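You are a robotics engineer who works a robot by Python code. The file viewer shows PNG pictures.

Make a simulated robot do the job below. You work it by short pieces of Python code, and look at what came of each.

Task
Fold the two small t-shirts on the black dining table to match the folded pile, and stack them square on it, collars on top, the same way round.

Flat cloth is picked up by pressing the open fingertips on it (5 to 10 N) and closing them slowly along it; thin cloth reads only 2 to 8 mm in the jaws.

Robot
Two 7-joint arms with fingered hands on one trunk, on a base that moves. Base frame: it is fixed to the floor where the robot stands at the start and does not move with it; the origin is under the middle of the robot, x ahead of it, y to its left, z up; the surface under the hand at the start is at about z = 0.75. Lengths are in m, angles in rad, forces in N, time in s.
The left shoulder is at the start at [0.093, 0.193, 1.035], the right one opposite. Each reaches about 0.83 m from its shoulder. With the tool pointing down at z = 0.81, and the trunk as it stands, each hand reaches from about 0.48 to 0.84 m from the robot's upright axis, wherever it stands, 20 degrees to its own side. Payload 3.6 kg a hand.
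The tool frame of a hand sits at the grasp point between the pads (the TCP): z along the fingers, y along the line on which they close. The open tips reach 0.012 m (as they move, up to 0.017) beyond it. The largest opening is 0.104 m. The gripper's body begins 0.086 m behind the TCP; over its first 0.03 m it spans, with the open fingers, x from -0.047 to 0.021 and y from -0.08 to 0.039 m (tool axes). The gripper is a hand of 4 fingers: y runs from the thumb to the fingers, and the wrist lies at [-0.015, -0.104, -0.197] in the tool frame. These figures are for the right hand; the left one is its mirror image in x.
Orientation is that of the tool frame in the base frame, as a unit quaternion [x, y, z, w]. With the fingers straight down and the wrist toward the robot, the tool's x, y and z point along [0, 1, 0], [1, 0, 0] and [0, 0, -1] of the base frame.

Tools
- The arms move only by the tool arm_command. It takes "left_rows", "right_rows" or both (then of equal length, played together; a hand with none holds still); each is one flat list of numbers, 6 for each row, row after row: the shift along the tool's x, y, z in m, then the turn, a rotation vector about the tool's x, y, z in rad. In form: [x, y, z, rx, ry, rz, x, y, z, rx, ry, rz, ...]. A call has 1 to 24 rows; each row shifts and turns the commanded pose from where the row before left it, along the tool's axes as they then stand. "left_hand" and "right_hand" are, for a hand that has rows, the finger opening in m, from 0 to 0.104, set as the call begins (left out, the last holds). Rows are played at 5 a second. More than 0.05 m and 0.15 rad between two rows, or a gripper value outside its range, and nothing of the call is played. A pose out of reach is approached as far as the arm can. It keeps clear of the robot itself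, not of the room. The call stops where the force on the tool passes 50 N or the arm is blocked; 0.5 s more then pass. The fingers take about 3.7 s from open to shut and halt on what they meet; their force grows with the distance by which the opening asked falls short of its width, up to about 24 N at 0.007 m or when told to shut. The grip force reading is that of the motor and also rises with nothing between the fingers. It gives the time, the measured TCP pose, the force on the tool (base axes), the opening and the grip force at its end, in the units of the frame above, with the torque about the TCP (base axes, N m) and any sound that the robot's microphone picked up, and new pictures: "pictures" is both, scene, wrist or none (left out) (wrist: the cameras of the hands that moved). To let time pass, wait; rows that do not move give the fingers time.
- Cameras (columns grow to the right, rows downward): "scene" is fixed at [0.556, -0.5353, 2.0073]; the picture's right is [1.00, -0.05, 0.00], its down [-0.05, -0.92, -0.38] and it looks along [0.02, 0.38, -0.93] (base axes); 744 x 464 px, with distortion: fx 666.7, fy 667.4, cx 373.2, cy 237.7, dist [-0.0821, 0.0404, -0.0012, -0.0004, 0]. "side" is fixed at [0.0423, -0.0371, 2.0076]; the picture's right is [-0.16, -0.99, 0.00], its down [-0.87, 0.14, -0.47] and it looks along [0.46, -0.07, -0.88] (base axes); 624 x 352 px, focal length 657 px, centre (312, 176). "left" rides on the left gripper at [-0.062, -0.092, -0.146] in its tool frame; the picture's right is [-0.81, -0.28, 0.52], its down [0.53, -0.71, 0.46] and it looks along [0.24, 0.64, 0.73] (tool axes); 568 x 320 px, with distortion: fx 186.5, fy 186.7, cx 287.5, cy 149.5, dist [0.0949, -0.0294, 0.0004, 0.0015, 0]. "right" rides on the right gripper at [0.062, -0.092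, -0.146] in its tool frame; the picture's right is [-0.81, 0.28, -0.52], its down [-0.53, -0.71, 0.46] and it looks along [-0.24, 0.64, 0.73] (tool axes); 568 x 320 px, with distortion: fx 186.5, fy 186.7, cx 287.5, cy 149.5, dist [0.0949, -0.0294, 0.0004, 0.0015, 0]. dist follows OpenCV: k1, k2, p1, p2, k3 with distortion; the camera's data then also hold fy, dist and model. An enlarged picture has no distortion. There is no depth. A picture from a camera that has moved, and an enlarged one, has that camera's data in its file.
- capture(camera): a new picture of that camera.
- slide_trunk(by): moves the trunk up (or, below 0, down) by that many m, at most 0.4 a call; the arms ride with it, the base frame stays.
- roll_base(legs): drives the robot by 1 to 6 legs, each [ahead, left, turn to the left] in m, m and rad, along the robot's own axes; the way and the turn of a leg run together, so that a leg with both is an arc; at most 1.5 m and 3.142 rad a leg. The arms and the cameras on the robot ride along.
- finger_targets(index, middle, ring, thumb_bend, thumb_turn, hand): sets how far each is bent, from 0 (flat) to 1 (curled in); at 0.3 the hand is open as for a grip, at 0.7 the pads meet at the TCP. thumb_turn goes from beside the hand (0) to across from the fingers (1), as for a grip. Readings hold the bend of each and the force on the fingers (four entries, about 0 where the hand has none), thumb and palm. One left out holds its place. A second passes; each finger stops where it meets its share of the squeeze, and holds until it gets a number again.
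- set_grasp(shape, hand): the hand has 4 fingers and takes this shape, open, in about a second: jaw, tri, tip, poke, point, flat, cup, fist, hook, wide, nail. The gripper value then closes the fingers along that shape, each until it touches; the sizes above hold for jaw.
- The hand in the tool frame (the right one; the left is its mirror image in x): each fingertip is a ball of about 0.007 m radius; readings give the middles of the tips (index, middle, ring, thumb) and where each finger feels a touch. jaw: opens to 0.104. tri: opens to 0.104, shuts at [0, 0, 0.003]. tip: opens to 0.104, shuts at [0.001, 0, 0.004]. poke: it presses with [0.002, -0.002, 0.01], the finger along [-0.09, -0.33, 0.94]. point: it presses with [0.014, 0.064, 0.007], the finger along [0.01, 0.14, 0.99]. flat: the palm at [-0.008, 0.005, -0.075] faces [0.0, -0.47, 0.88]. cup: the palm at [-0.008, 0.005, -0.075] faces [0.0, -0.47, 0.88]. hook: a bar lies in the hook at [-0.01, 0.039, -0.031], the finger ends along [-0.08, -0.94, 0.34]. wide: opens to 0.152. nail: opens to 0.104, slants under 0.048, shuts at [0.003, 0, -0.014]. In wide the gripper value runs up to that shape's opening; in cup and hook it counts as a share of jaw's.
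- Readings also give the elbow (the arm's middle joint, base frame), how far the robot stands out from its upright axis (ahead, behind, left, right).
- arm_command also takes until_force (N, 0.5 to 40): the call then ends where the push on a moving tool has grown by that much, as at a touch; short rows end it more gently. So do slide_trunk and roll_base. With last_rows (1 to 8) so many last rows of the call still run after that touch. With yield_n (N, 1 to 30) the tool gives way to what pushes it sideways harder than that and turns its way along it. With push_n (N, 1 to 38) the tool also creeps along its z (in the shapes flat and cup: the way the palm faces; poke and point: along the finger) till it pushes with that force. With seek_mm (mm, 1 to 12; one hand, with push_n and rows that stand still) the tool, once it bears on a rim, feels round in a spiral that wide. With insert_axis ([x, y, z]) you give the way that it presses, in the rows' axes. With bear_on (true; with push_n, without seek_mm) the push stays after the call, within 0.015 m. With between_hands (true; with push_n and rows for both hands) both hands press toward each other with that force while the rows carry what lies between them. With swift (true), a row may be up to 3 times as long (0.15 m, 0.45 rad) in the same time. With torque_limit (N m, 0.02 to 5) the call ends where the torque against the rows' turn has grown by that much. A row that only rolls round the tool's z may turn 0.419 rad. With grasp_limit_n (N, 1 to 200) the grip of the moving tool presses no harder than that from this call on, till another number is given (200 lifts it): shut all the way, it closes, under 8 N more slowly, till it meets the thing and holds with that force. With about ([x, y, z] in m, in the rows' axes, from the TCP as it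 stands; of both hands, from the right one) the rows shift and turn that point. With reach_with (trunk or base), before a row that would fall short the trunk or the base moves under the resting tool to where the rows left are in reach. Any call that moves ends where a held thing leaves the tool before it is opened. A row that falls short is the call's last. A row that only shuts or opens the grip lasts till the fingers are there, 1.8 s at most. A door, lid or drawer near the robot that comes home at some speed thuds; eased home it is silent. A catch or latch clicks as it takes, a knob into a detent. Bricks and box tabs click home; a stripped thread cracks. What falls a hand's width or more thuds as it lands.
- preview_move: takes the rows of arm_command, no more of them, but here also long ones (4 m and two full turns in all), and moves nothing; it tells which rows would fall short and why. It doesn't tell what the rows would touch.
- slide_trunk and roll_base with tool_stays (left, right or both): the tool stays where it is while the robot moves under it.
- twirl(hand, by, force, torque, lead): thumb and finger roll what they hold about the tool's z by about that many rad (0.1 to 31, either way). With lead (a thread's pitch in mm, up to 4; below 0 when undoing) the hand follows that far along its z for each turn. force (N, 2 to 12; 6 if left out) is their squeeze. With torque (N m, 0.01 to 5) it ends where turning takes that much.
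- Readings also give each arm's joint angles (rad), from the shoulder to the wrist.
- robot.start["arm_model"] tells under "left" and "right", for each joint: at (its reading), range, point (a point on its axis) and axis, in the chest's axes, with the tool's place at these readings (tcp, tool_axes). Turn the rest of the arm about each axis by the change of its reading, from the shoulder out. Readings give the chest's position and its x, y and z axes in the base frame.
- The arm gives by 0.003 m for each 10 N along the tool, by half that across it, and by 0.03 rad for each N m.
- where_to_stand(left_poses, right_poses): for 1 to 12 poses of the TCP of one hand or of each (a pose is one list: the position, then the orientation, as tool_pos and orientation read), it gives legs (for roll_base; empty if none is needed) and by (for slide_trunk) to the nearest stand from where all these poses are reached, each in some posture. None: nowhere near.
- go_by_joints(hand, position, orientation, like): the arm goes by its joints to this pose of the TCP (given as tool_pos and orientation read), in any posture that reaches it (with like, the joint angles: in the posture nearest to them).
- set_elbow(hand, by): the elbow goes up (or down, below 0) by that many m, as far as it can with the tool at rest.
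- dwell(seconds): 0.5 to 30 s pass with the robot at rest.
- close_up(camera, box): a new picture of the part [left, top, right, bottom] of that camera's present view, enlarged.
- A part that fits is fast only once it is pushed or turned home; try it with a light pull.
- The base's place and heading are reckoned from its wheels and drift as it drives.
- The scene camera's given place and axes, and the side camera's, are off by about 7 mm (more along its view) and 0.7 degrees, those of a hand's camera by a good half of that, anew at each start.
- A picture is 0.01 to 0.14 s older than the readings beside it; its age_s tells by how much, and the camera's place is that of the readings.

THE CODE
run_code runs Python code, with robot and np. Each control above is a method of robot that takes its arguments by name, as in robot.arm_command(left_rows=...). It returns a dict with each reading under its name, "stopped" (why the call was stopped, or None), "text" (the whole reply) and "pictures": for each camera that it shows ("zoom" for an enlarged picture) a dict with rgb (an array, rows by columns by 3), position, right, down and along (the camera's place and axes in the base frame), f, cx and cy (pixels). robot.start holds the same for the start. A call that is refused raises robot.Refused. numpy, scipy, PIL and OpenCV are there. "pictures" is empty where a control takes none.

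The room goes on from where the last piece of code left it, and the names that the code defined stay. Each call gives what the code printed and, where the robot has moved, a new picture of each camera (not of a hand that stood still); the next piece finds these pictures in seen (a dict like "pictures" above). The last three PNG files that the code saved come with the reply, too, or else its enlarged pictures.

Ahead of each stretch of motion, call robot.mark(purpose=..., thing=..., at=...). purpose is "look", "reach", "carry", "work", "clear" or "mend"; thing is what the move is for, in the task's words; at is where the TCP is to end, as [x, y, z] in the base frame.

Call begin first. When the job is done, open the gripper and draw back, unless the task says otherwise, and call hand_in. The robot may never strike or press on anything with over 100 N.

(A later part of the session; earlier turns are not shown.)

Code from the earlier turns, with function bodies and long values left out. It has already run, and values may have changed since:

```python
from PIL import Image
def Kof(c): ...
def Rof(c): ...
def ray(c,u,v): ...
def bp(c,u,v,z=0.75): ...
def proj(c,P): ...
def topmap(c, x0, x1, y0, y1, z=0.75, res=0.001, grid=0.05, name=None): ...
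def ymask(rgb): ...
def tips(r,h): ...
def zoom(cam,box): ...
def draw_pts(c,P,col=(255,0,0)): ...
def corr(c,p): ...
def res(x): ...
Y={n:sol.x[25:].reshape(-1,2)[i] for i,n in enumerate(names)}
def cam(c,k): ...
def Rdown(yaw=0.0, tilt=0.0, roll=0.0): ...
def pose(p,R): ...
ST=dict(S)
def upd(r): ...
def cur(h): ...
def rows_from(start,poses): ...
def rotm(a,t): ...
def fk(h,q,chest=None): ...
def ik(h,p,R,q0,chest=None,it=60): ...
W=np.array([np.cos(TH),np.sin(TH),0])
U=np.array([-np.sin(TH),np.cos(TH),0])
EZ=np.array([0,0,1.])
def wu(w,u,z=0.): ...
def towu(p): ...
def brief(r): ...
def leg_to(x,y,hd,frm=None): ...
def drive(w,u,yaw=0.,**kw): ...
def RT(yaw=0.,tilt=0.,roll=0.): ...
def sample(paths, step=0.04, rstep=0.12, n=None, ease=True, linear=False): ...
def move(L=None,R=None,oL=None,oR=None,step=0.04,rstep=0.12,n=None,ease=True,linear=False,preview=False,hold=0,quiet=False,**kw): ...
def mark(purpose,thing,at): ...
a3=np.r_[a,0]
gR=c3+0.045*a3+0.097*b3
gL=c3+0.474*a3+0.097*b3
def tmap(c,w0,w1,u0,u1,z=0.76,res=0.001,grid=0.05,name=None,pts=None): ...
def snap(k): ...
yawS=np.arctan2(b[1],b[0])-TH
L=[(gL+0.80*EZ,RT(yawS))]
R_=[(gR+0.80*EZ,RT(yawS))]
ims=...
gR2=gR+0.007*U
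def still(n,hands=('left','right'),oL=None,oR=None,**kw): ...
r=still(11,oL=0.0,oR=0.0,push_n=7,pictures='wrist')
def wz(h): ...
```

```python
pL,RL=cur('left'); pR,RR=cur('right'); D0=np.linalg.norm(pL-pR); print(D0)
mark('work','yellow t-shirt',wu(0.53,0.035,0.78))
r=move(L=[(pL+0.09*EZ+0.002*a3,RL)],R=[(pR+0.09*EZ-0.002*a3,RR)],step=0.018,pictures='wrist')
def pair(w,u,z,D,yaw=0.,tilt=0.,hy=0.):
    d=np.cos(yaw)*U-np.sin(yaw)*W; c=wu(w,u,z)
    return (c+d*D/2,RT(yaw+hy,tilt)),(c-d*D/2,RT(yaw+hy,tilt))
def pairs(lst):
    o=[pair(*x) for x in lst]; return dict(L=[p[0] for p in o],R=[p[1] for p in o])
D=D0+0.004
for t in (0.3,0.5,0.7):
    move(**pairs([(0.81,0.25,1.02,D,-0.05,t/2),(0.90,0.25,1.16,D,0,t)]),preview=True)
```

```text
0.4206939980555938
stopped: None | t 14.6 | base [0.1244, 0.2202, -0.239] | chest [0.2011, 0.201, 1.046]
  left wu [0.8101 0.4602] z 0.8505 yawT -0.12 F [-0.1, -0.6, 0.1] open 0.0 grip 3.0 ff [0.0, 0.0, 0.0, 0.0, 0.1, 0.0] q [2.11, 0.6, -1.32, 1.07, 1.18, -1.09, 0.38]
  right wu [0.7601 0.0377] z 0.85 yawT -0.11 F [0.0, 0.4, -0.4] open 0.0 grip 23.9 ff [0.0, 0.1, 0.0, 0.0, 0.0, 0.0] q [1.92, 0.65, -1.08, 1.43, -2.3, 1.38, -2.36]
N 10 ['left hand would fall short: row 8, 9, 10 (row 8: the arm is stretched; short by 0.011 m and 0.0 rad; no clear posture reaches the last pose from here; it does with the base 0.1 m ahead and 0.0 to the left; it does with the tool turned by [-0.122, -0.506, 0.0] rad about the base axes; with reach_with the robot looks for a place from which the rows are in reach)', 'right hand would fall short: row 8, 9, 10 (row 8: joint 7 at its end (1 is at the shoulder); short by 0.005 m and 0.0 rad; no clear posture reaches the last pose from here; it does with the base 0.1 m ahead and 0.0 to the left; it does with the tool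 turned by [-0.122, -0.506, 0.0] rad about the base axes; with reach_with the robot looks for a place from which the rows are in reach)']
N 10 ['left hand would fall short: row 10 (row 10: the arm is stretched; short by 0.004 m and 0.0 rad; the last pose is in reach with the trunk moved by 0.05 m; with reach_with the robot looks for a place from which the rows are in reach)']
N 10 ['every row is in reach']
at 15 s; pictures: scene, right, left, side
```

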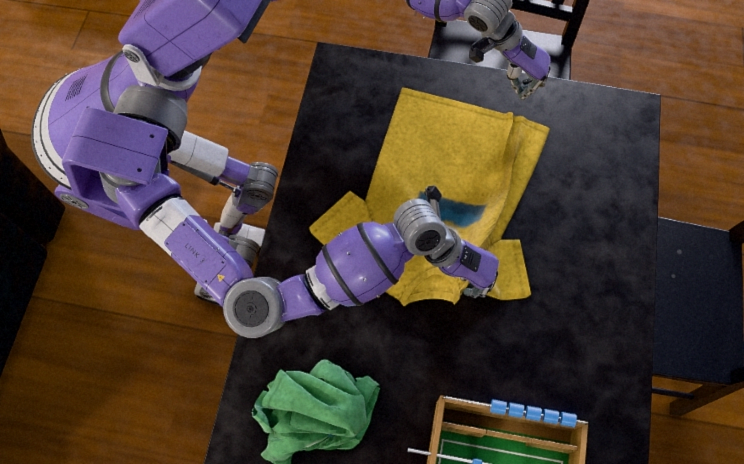

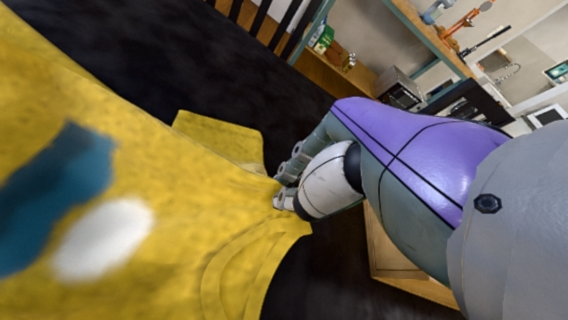

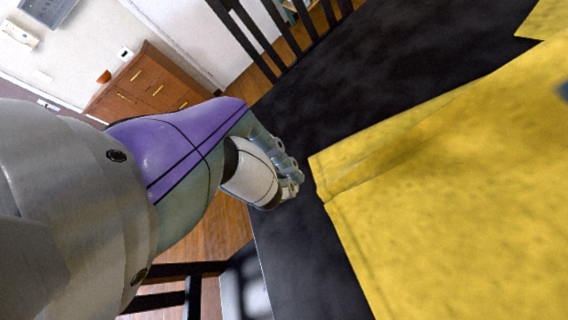

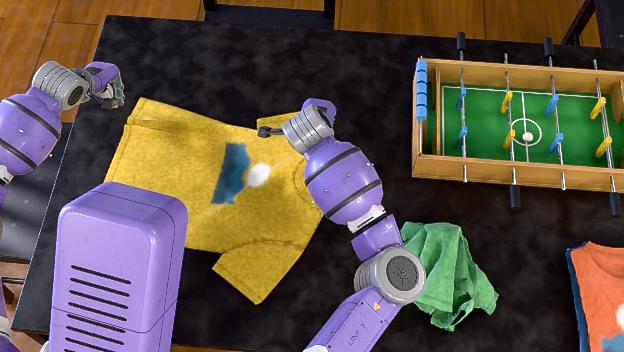

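```python
print(r['text'])
ims=[tmap(snap(k),0.55,0.95,0.2,0.55,z=0.757,res=0.0007) for k in('scene','left','side')]
Image.fromarray(np.hstack(ims)).save('a.png')
Image.fromarray(zoom('left',[260,110,440,260])['rgb']).save('b.png')
```

```text
clock: 14.6
left_tool_pos: [0.8965, 0.2537, 0.8505]
left_orientation: [0.822, 0.569, 0.001, 0.0]
left_wrist_force: [-0.1, -0.6, 0.1]
left_ft_torque: [0.09, -0.01, 0.04]
left_opening: 0.0
left_grip_force: 3.0
left_shape: jaw
left_bend: [0.7, 0.71, 0.71, 0.72, 1.0]
left_finger forces: [0.0, 0.0, 0.0, 0.0, 0.1, 0.0]
left_fingertips: [[-0.0061, 0.0028, 0.004], [0.0112, 0.0023, 0.0042], [0.0279, 0.0028, 0.0016], [0.0023, -0.0024, 0.0004]]
left_joint angles: [2.107, 0.599, -1.325, 1.068, 1.182, -1.091, 0.377]
left_elbow: [0.565, 0.466, 1.015]
right_tool_pos: [0.7471, -0.1447, 0.85]
right_orientation: [0.821, 0.571, 0.002, 0.002]
right_wrist_force: [0.0, 0.4, -0.4]
right_ft_torque: [-0.02, -0.01, -0.01]
right_opening: 0.0
right_grip_force: 23.9
right_shape: jaw
right_bend: [0.7, 0.71, 0.71, 0.69, 1.0]
right_finger forces: [0.0, 0.1, 0.0, 0.0, 0.0, 0.0]
right_fingertips: [[0.0065, 0.0034, 0.0039], [-0.0134, 0.0037, 0.0038], [-0.0279, 0.0001, 0.0011], [-0.0001, -0.011, 0.0047]]
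right_joint angles: [1.925, 0.653, -1.08, 1.433, -2.3, 1.381, -2.363]
right_elbow: [0.379, -0.216, 0.975]
left joints allow a turn about the tool's z of: [0.698, -1.222]
right joints allow a turn about the tool's z of: [1.571, -0.524]
trunk travel left (down, up): [-0.263, 0.273]
robot x, y, heading: [0.1244, 0.2202, -0.239]
stands out: [0.78, 0.29, 0.42, 0.44]
chest position: [0.2011, 0.201, 1.046]
chest axes: [[0.7835, -0.1954, -0.5899], [0.242, 0.9703, 0.0], [0.5724, -0.1427, 0.8075]]
at 15 s; pictures: a.png, b.png
```

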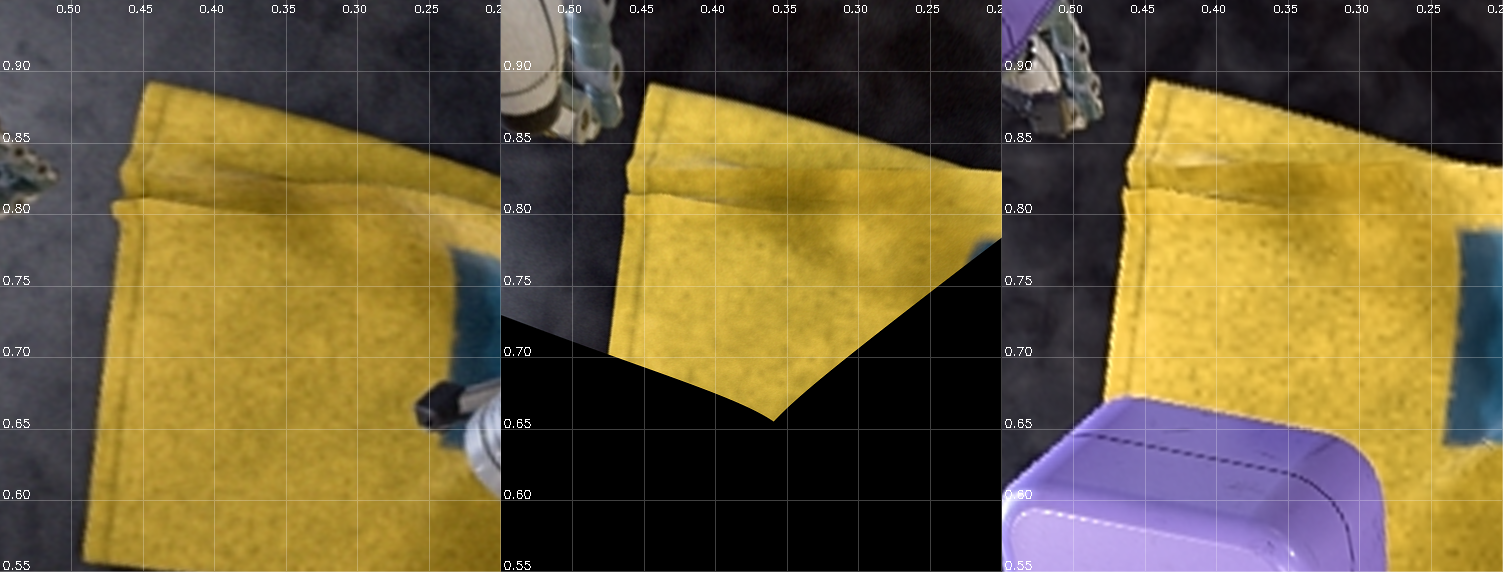

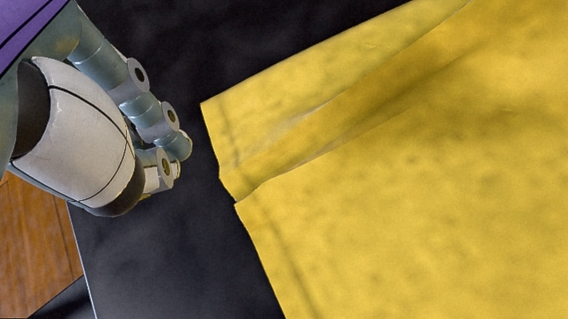

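```python
g=wu(0.815,0.433)
mark('mend','yellow t-shirt',g+0.765*EZ)
r=move(L=[(g+0.80*EZ,RT(-0.13)),(g+0.775*EZ,RT(-0.13))],oL=0.05,step=0.01)
r=still(5,hands=['left'],push_n=7)
print(ST['left_fingertips'],ST['left_ft_torque'])
r=still(11,hands=['left'],oL=0.0,push_n=7)
print(ST['left_fingertips'],ST['left_ft_torque'])
Image.fromarray(wz('left')).save('a.png')
```

```text
stopped: None | t 17.2 | base [0.1244, 0.2202, -0.239] | chest [0.2007, 0.2011, 1.0477]
  left wu [0.8154 0.4326] z 0.7754 yawT -0.13 F [-0.1, -0.2, -0.3] open 0.0497 grip 0.0 ff [0.0, 0.1, 0.0, 0.0, 0.0, 0.0] q [1.99, 0.52, -1.37, 1.0, 1.12, -0.95, 0.42]
  right wu [0.7601 0.0375] z 0.8494 yawT -0.12 F [0.0, 0.6, -0.3] open 0.0 grip 23.6 ff [0.1, 0.0, 0.0, 0.1, 0.1, 0.0] q [1.92, 0.65, -1.08, 1.43, -2.3, 1.38, -2.36]
stopped: None | t 18.7 | base [0.1244, 0.2202, -0.239] | chest [0.2003, 0.2012, 1.0477]
  left wu [0.8154 0.4327] z 0.7635 yawT -0.13 F [0.1, 0.8, 5.8] open 0.05 grip 0.1 ff [0.0, 0.1, 0.1, 0.0, 0.0, 0.0] q [1.97, 0.52, -1.36, 1.0, 1.1, -0.93, 0.43]
  right wu [0.7598 0.0375] z 0.8497 yawT -0.12 F [0.0, 0.3, -0.2] open 0.0 grip 24.4 ff [0.0, 0.0, 0.0, 0.0, 0.0, 0.0] q [1.92, 0.65, -1.08, 1.43, -2.3, 1.38, -2.36]
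[[-0.0057, 0.0317, 0.0039], [0.0114, 0.0327, 0.0039], [0.0286, 0.0331, -0.0006], [0.0005, -0.0324, 0.0029]] [0.02, -0.06, 0.02]
stopped: None | t 23.8 | base [0.1244, 0.2202, -0.239] | chest [0.2002, 0.2012, 1.0477]
  left wu [0.8155 0.4329] z 0.7643 yawT -0.13 F [1.0, 0.7, 7.5] open 0.0 grip 24.0 ff [0.1, 0.0, 0.1, 0.0, 0.1, 0.0] q [1.97, 0.52, -1.36, 1.0, 1.1, -0.93, 0.42]
  right wu [0.7597 0.0375] z 0.8498 yawT -0.12 F [0.0, 0.4, -0.2] open 0.0 grip 24.0 ff [0.0, 0.1, 0.0, 0.0, 0.0, 0.1] q [1.92, 0.65, -1.08, 1.43, -2.3, 1.38, -2.36]
[[-0.0072, 0.0035, 0.0042], [0.0073, 0.0031, 0.0038], [0.0282, -0.0001, 0.0004], [-0.0009, -0.0115, 0.004]] [0.07, 0.01, 0.03]
at 24 s; pictures: scene, left, side, a.png
```

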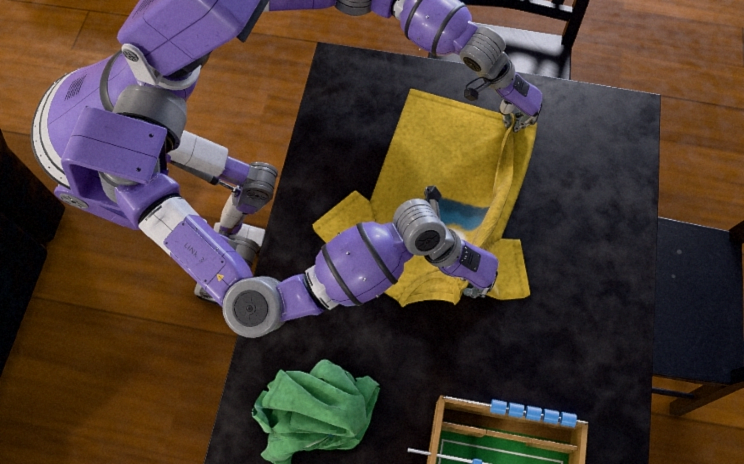

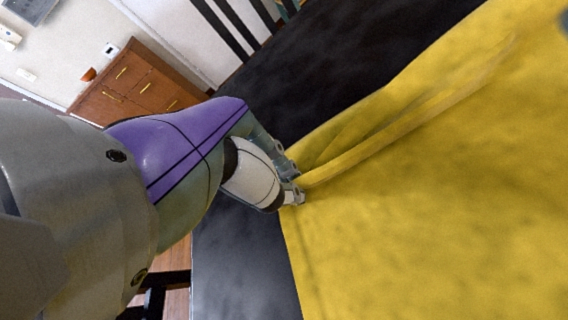

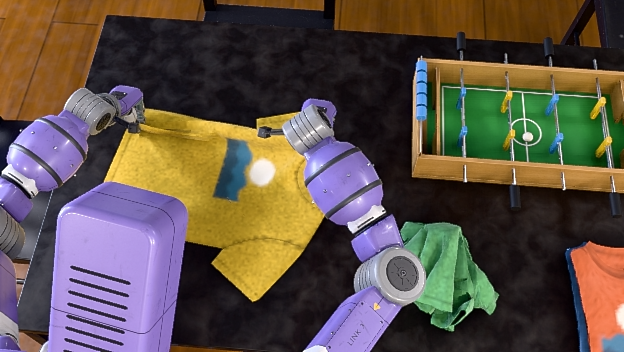

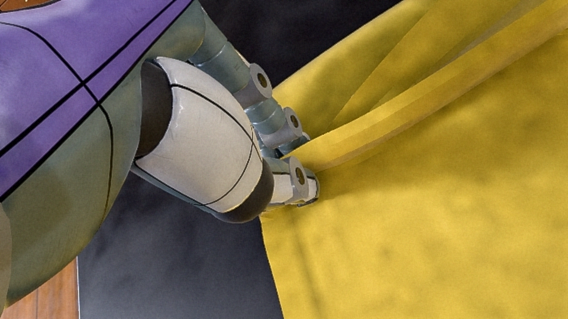

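```python
mark('work','yellow t-shirt',wu(0.53,0.04,0.78))
pL,RL=cur('left'); pR,RR=cur('right')
A=pair(0.80,0.24,0.93,0.408,-0.09,0.15)
r=move(L=[(pL+0.04*EZ,RL),A[0]],R=[(pR+0.015*EZ,RR),A[1]],step=0.022,pictures='wrist')
print(ST['left_fingertips'],ST['right_fingertips'])
```

```text
stopped: None | t 26.1 | base [0.1244, 0.2202, -0.239] | chest [0.2009, 0.2011, 1.0475]
  left wu [0.8188 0.4432] z 0.9255 yawT -0.09 F [0.2, -0.4, -0.7] open 0.0 grip 24.2 ff [0.0, 0.0, 0.1, 0.0, 0.0, 0.0] q [2.18, 0.62, -1.28, 1.18, 1.1, -1.11, 0.5]
  right wu [0.7828 0.0374] z 0.9297 yawT -0.09 F [-0.1, 0.2, -0.3] open 0.0 grip 23.7 ff [0.1, 0.1, 0.0, 0.0, 0.1, 0.0] q [2.03, 0.64, -1.05, 1.42, -2.32, 1.37, -2.41]
[[-0.0072, 0.0035, 0.0042], [0.006, 0.0046, 0.0035], [0.0282, -0.0001, 0.0004], [-0.0009, -0.0115, 0.004]] [[0.0065, 0.0034, 0.0039], [-0.0134, 0.0037, 0.0038], [-0.0279, 0.0001, 0.0011], [-0.0001, -0.011, 0.0047]]
at 27 s; pictures: scene, right, left, side
```

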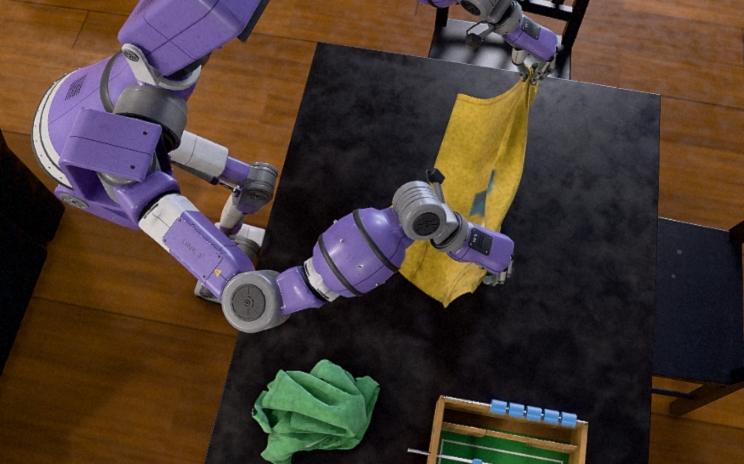

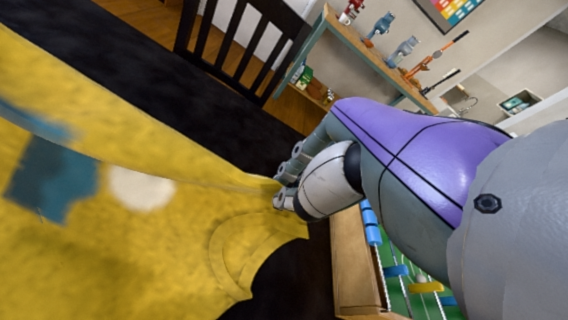

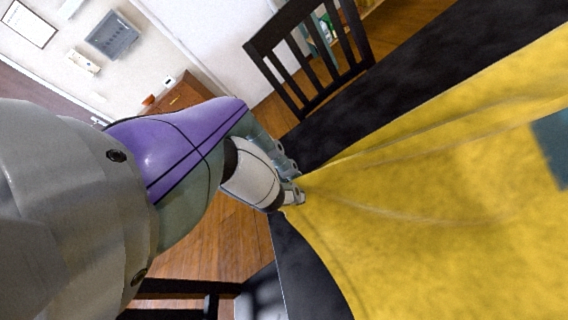

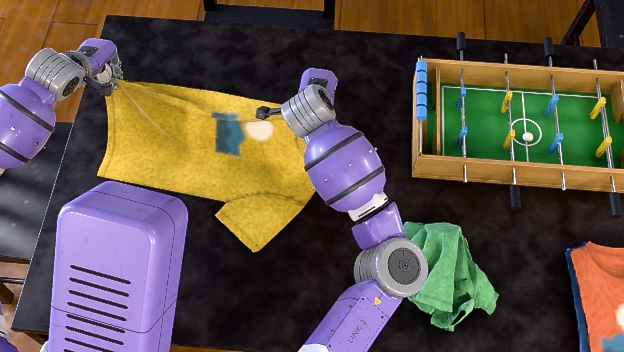

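```python
pp=pairs([(0.835,0.245,1.05,0.413,-0.04,0.45),(0.90,0.245,1.155,0.416,0,0.7)])
move(**pp,preview=True)
r=move(**pp,step=0.028,pictures='wrist')
Image.fromarray(zoom('scene',[440,0,744,300])['rgb']).save('a.png')
Image.fromarray(zoom('side',[30,0,400,208])['rgb']).save('b.png')
```

```text
N 8 ['every row is in reach']
stopped: None | t 29.5 | base [0.1244, 0.2202, -0.239] | chest [0.2006, 0.2011, 1.0482]
  left wu [0.8993 0.4528] z 1.1549 yawT 0.00 F [-0.6, -0.7, -1.0] open 0.0 grip 23.7 ff [0.0, 0.0, 0.0, 0.1, 0.0, 0.1] q [2.42, 0.46, -1.21, 0.89, 0.83, -0.82, 0.54]
  right wu [0.8989 0.0367] z 1.1547 yawT -0.00 F [0.3, 0.0, -0.4] open 0.0 grip 24.1 ff [0.0, 0.1, 0.1, 0.0, 0.0, 0.1] q [2.35, 0.42, -1.04, 0.88, -2.41, 0.87, -2.66]
at 31 s; pictures: scene, right, left, side, a.png, b.png
```

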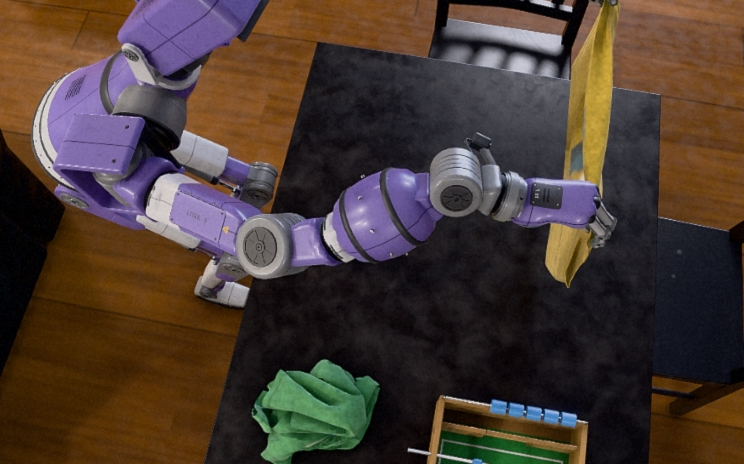

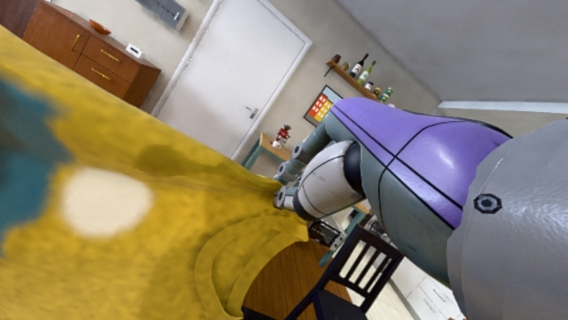

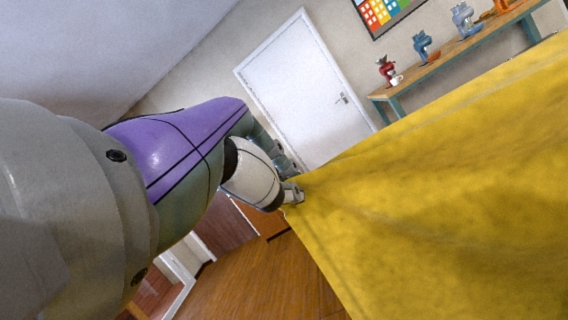

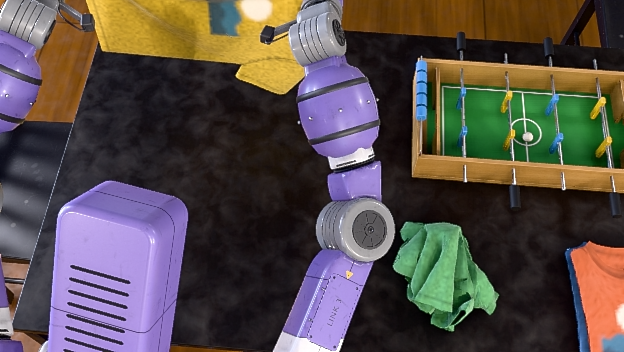

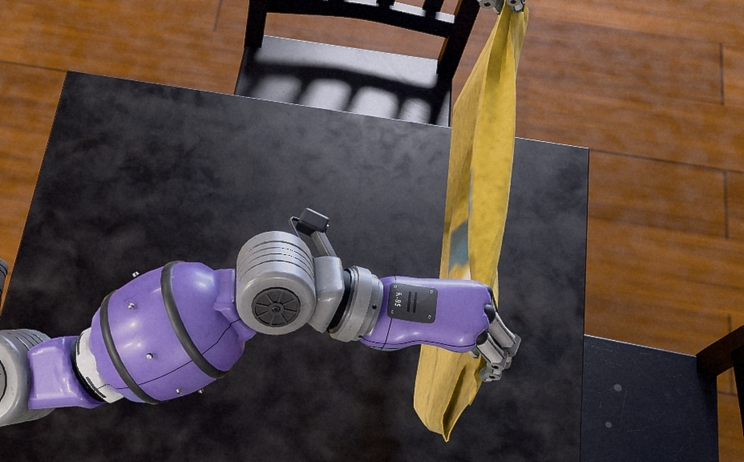

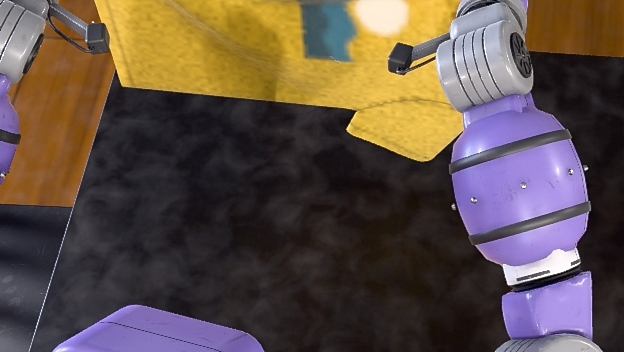

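```python
def bpw(c,u,v,w):
    r_=ray(c,u,v); o=np.array(c['position']); t=(w-o@W)/(r_@W); p=o+t*r_; return np.r_[towu(p),p[2]].round(3)
sd=snap('side')
for uv in [(282,94),(236,77),(102,51),(240,64)]: print(uv,bpw(sd,*uv,0.90))
for wend,t in((0.53,0.15),(0.52,0.0),(0.51,0.0),(0.54,0.25)):
    pp=pairs([(0.885,0.245,1.125,0.416,0,0.68),(0.70,0.245,0.965,0.416,0,0.4),(wend+0.03,0.245,0.81,0.416,0,t+0.05),(wend,0.245,0.772,0.416,0,t)])
    move(**pp,preview=True)
```

```text
(282, 94) [0.9   0.115 0.798]
(236, 77) [0.9   0.213 0.85 ]
(102, 51) [0.9   0.492 0.91 ]
(240, 64) [0.9   0.2   0.897]
N 16 ['every row is in reach']
N 16 ['every row is in reach']
N 16 ['every row is in reach']
N 16 ['every row is in reach']
at 36 s; pictures: scene, side
```

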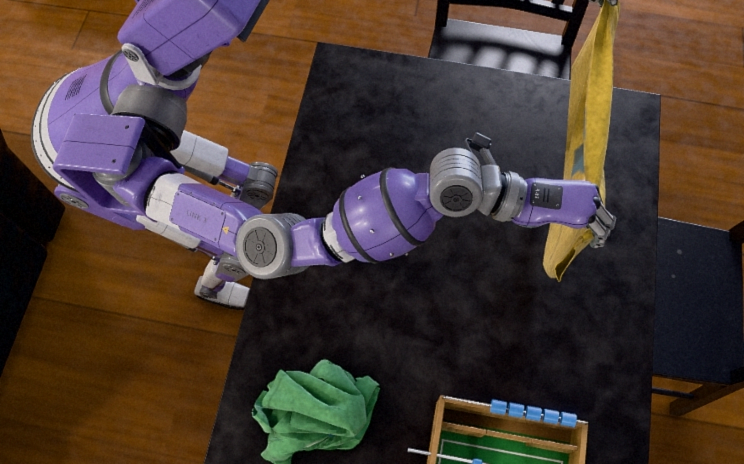

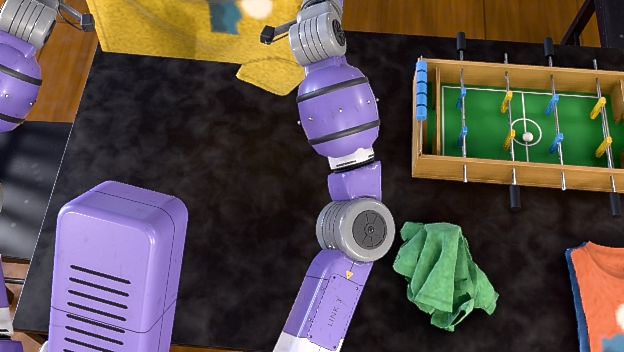

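```python
pp=pairs([(0.893,0.245,1.122,0.416,0,0.68),(0.70,0.245,0.95,0.416,0,0.38),(0.55,0.245,0.803,0.416,0,0.12),(0.512,0.245,0.773,0.416,0,0.03)])
move(**pp,preview=True,step=0.028)
r=move(**pp,step=0.028,pictures='wrist')
ims=[tmap(snap(k),0.4,1.0,-0.1,0.6,z=0.757,res=0.001) for k in('scene','side')]
Image.fromarray(np.hstack(ims)).save('a.png')
```

```text
N 23 ['every row is in reach']
stopped: None | t 40.7 | base [0.1244, 0.2202, -0.239] | chest [0.2009, 0.201, 1.0473]
  left wu [0.5118 0.4536] z 0.7739 yawT -0.00 F [-0.4, -0.7, -0.2] open 0.0 grip 23.7 ff [0.1, 0.0, 0.0, 0.0, 0.0, 0.0] q [1.81, 1.29, -1.44, 2.48, 0.65, -1.29, 1.32]
  right wu [0.5124 0.037 ] z 0.7734 yawT -0.00 F [0.4, -0.1, 0.0] open 0.0 grip 24.0 ff [0.0, 0.1, 0.0, 0.0, 0.0, 0.0] q [1.59, 1.24, -1.2, 2.48, -2.49, 1.35, -1.87]
at 41 s; pictures: scene, right, left, side, a.png
```

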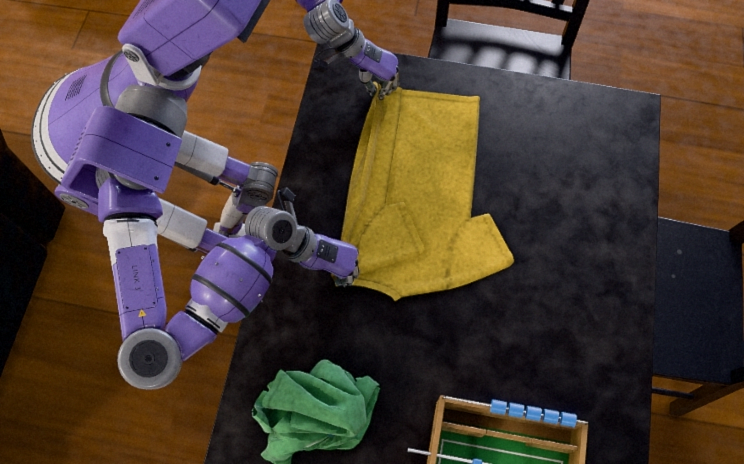

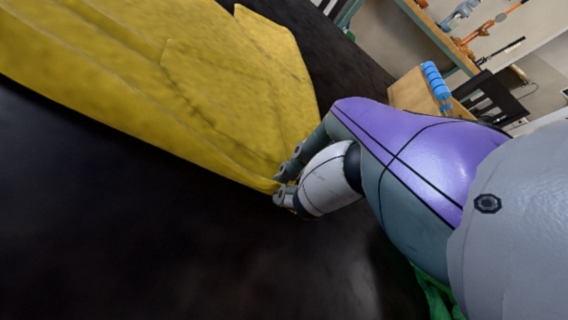

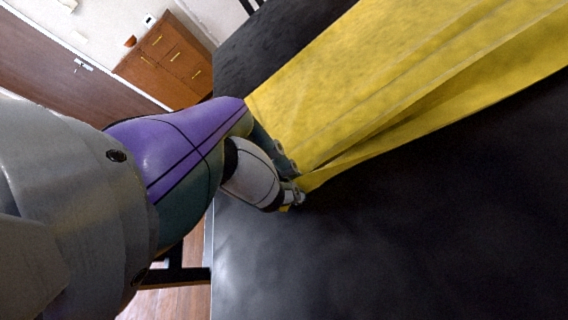

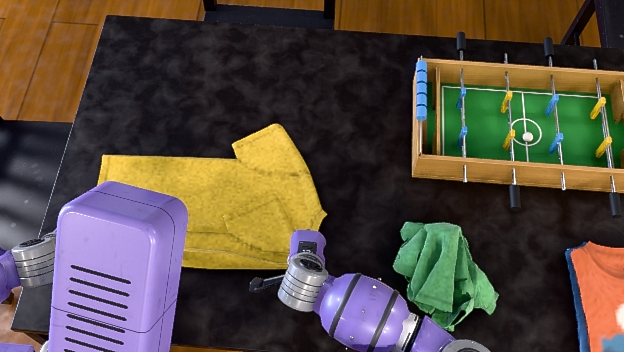

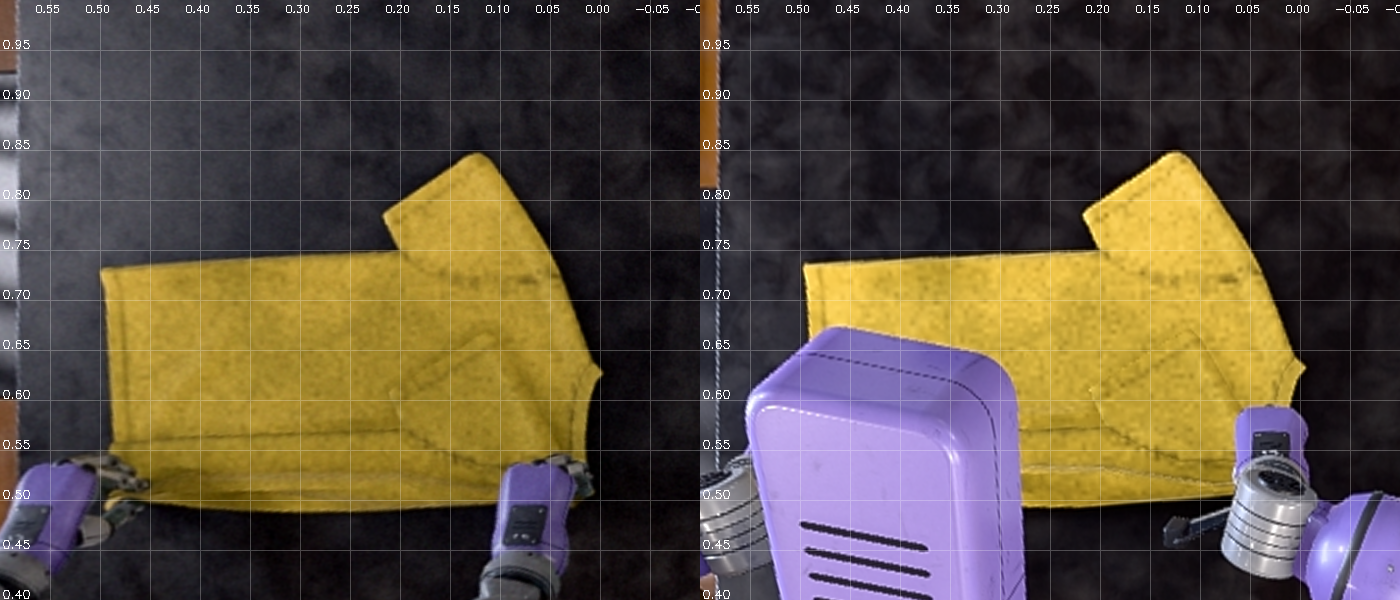

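```python
mark('clear','yellow t-shirt',wu(0.66,0.08,0.86))
r=move(**pairs([(0.492,0.245,0.772,0.416,0,-0.06)]),oL=0.04,oR=0.04,n=7,ease=False)
pp=dict(L=[(wu(0.495,0.455,0.80),RT(0,-0.06)),(wu(0.56,0.462,0.87),RT())],R=[(wu(0.495,0.035,0.80),RT(0,-0.06)),(wu(0.60,0.05,0.87),RT())])
r=move(**pp,step=0.03,pictures='wrist')
ims=[tmap(snap(k),0.4,0.9,-0.1,0.6,z=0.757,res=0.001) for k in('scene','side','left','right')]
Image.fromarray(np.vstack([np.hstack(ims[:2]),np.hstack(ims[2:])])).save('a.png')
```

```text
stopped: None | t 42.7 | base [0.1244, 0.2202, -0.239] | chest [0.2008, 0.201, 1.0473]
  left wu [0.4914 0.4532] z 0.7722 yawT -0.00 F [0.0, 0.2, -0.3] open 0.0413 grip 0.1 ff [0.0, 0.0, 0.0, 0.1, 0.0, 0.0] q [1.82, 1.29, -1.43, 2.5, 0.77, -1.33, 1.29]
  right wu [0.4922 0.037 ] z 0.7719 yawT 0.01 F [0.0, -0.1, 0.2] open 0.0413 grip 0.1 ff [0.1, 0.0, 0.0, 0.0, 0.0, 0.0] q [1.6, 1.24, -1.19, 2.5, -2.39, 1.4, -1.9]
stopped: None | t 44.4 | base [0.1244, 0.2202, -0.239] | chest [0.2007, 0.2011, 1.0471]
  left wu [0.5606 0.4626] z 0.8698 yawT 0.01 F [-0.1, -0.4, -0.2] open 0.0409 grip 0.0 ff [0.0, 0.0, 0.0, 0.0, 0.0, 0.1] q [2.06, 1.21, -1.29, 2.3, 1.06, -1.42, 1.1]
  right wu [0.5996 0.0487] z 0.8703 yawT -0.00 F [-0.1, -0.1, 0.1] open 0.0409 grip 0.0 ff [0.0, 0.1, 0.0, 0.0, 0.0, 0.0] q [1.9, 1.01, -1.09, 2.16, -2.15, 1.52, -2.1]
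at 44 s; pictures: scene, right, left, side, a.png
```

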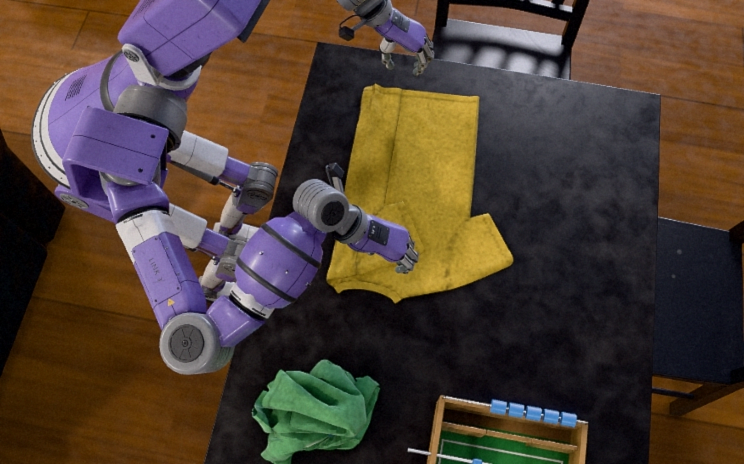

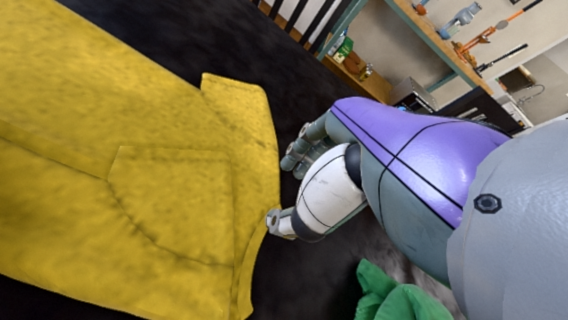

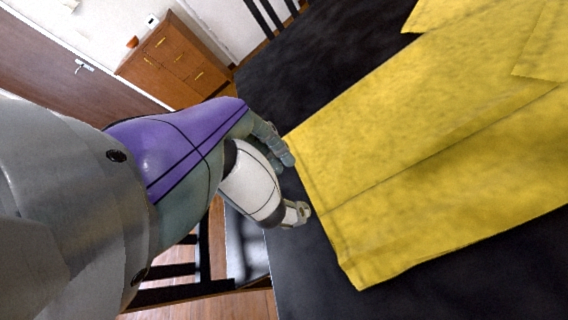

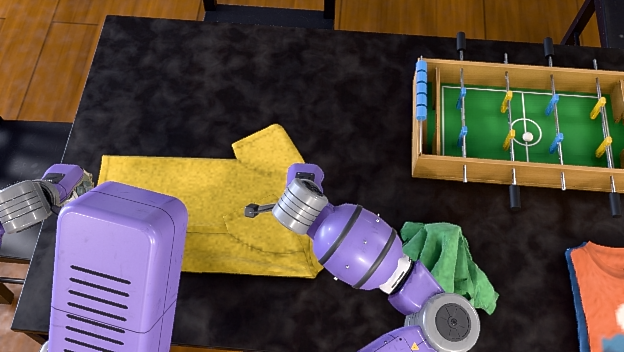

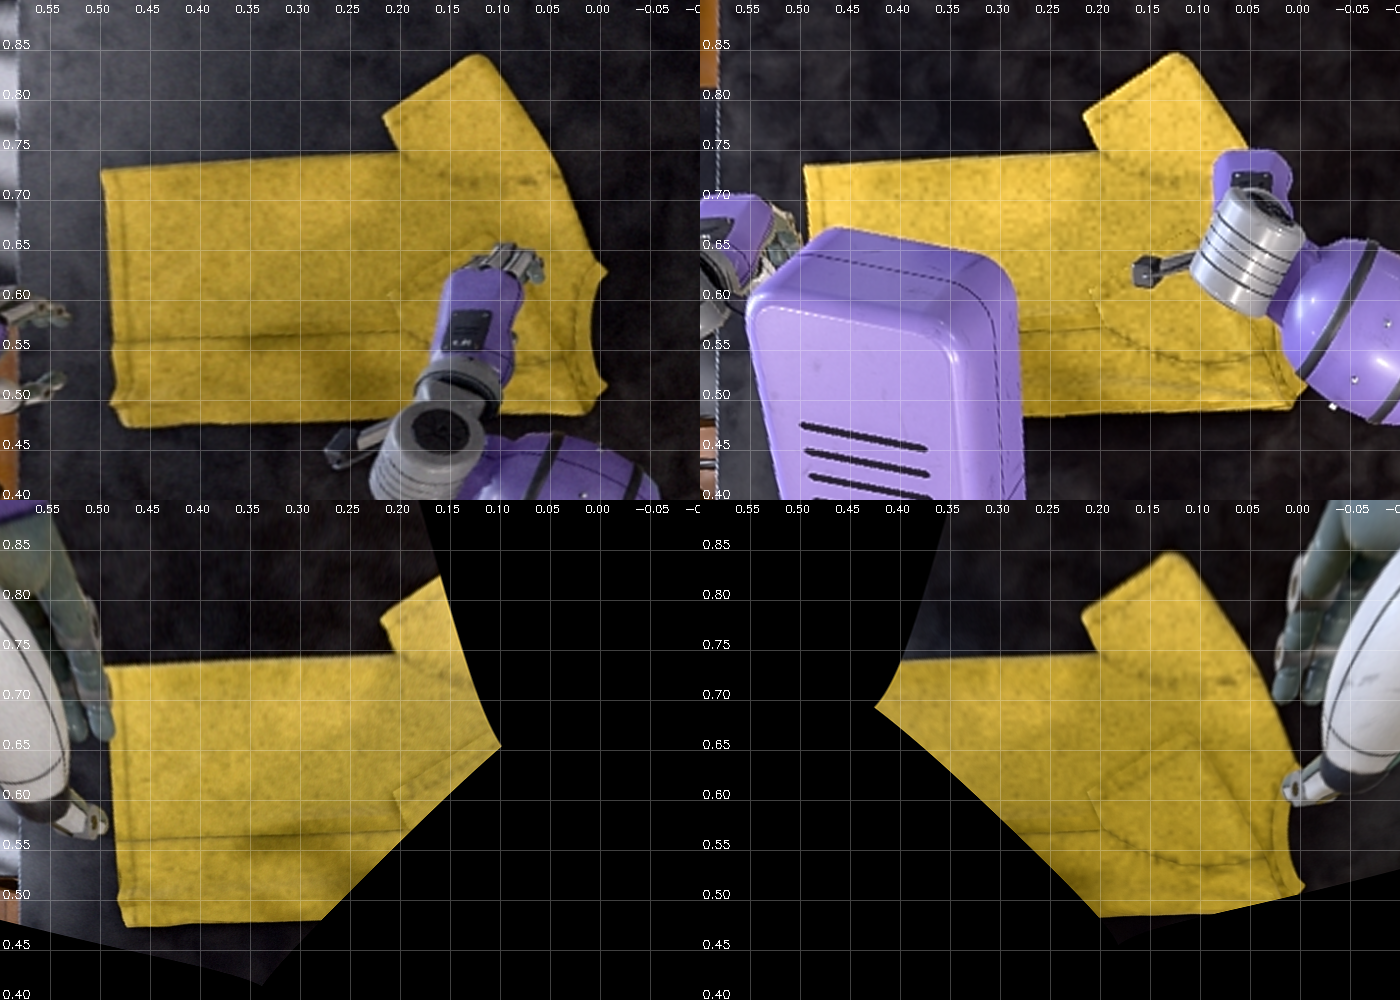

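```python
z=cam(zoom('side',[520,235,624,352]),'side')
Image.fromarray(z['rgb']).save('b.png')
tmap(z,0.33,0.65,-0.7,-0.45,z=0.785,res=0.0004,grid=0.025,name='a.png')
```

```text
at 44 s; pictures: b.png, a.png
```

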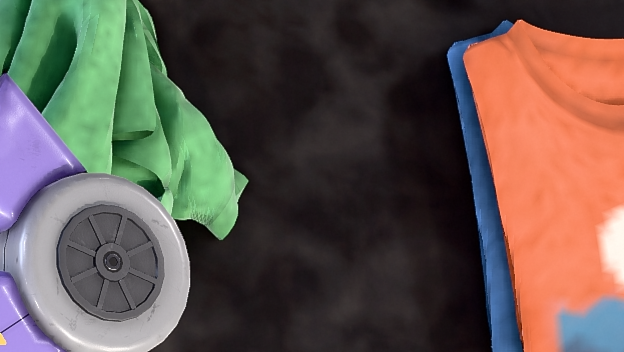

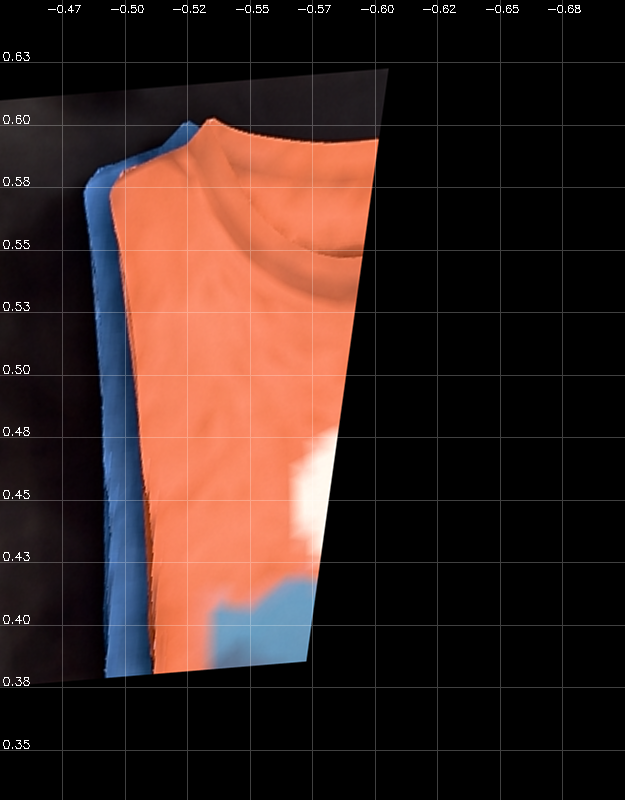

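```python
gL=wu(0.706,0.470); gR=wu(0.806,0.129)
mark('reach','yellow t-shirt',gR+0.765*EZ)
r=move(L=[(gL+0.805*EZ-0.01*W,RT(0.04)),(gL+0.773*EZ,RT(0.04))],R=[(gR+0.805*EZ-0.01*W,RT()),(gR+0.773*EZ,RT())],oL=0.033,step=0.032)
r=still(4,push_n=7)
r=still(9,oL=0.0,oR=0.0,push_n=7,pictures='wrist')
print(ST['left_fingertips'],ST['right_fingertips'])
Image.fromarray(np.hstack([wz('left'),wz('right')])).save('b.png')
ims=[tmap(snap(k),0.4,0.9,-0.1,0.6,z=0.757,res=0.001) for k in('scene','side','left','right')]
Image.fromarray(np.vstack([np.hstack(ims[:2]),np.hstack(ims[2:])])).save('a.png')
```

```text
stopped: None | t 46.8 | base [0.1244, 0.2202, -0.239] | chest [0.2009, 0.201, 1.0467]
  left wu [0.7061 0.4693] z 0.7733 yawT 0.04 F [-1.0, -0.3, -0.2] open 0.0325 grip 0.0 ff [0.0, 0.1, 0.0, 0.0, 0.1, 0.0] q [1.9, 0.9, -1.36, 1.69, 0.88, -1.13, 0.93]
  right wu [0.8067 0.1283] z 0.7743 yawT -0.00 F [-0.1, -0.1, 0.1] open 0.0409 grip 0.0 ff [0.0, 0.0, 0.0, 0.0, 0.1, 0.1] q [1.92, 0.37, -1.24, 1.07, -2.33, 1.13, -2.42]
stopped: None | t 48.1 | base [0.1244, 0.2202, -0.239] | chest [0.2003, 0.2011, 1.0468]
  left wu [0.7065 0.4693] z 0.7635 yawT 0.04 F [-1.2, 0.2, 5.3] open 0.0333 grip 0.0 ff [0.0, 0.0, 0.0, 0.0, 0.1, 0.0] q [1.88, 0.89, -1.37, 1.67, 0.86, -1.11, 0.94]
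  right wu [0.8064 0.1285] z 0.7642 yawT -0.01 F [0.4, -0.4, 3.4] open 0.0413 grip 0.1 ff [0.0, 0.1, 0.0, 0.0, 0.1, 0.0] q [1.9, 0.36, -1.24, 1.06, -2.34, 1.11, -2.41]
stopped: None | t 52.2 | base [0.1244, 0.2202, -0.239] | chest [0.1997, 0.2011, 1.0468]
  left wu [0.7059 0.4684] z 0.7632 yawT 0.04 F [-1.5, -2.0, 7.6] open 0.0 grip 24.2 ff [0.0, 0.0, 0.0, 0.0, 0.1, 0.1] q [1.88, 0.89, -1.36, 1.68, 0.86, -1.11, 0.94]
  right wu [0.806  0.1288] z 0.7644 yawT -0.00 F [-0.9, 0.5, 6.7] open 0.0 grip 24.2 ff [0.0, 0.0, 0.0, 0.0, 0.1, 0.1] q [1.9, 0.36, -1.24, 1.06, -2.33, 1.11, -2.41]
[[-0.0073, 0.0009, 0.0045], [0.0129, 0.0012, 0.0034], [0.0281, 0.0002, 0.0], [0.0026, -0.0101, 0.0032]] [[0.0072, 0.004, 0.0049], [-0.0123, 0.0012, 0.003], [-0.028, -0.0011, 0.0001], [-0.0004, -0.0087, 0.0042]]
at 52 s; pictures: scene, right, left, side, b.png, a.png
```

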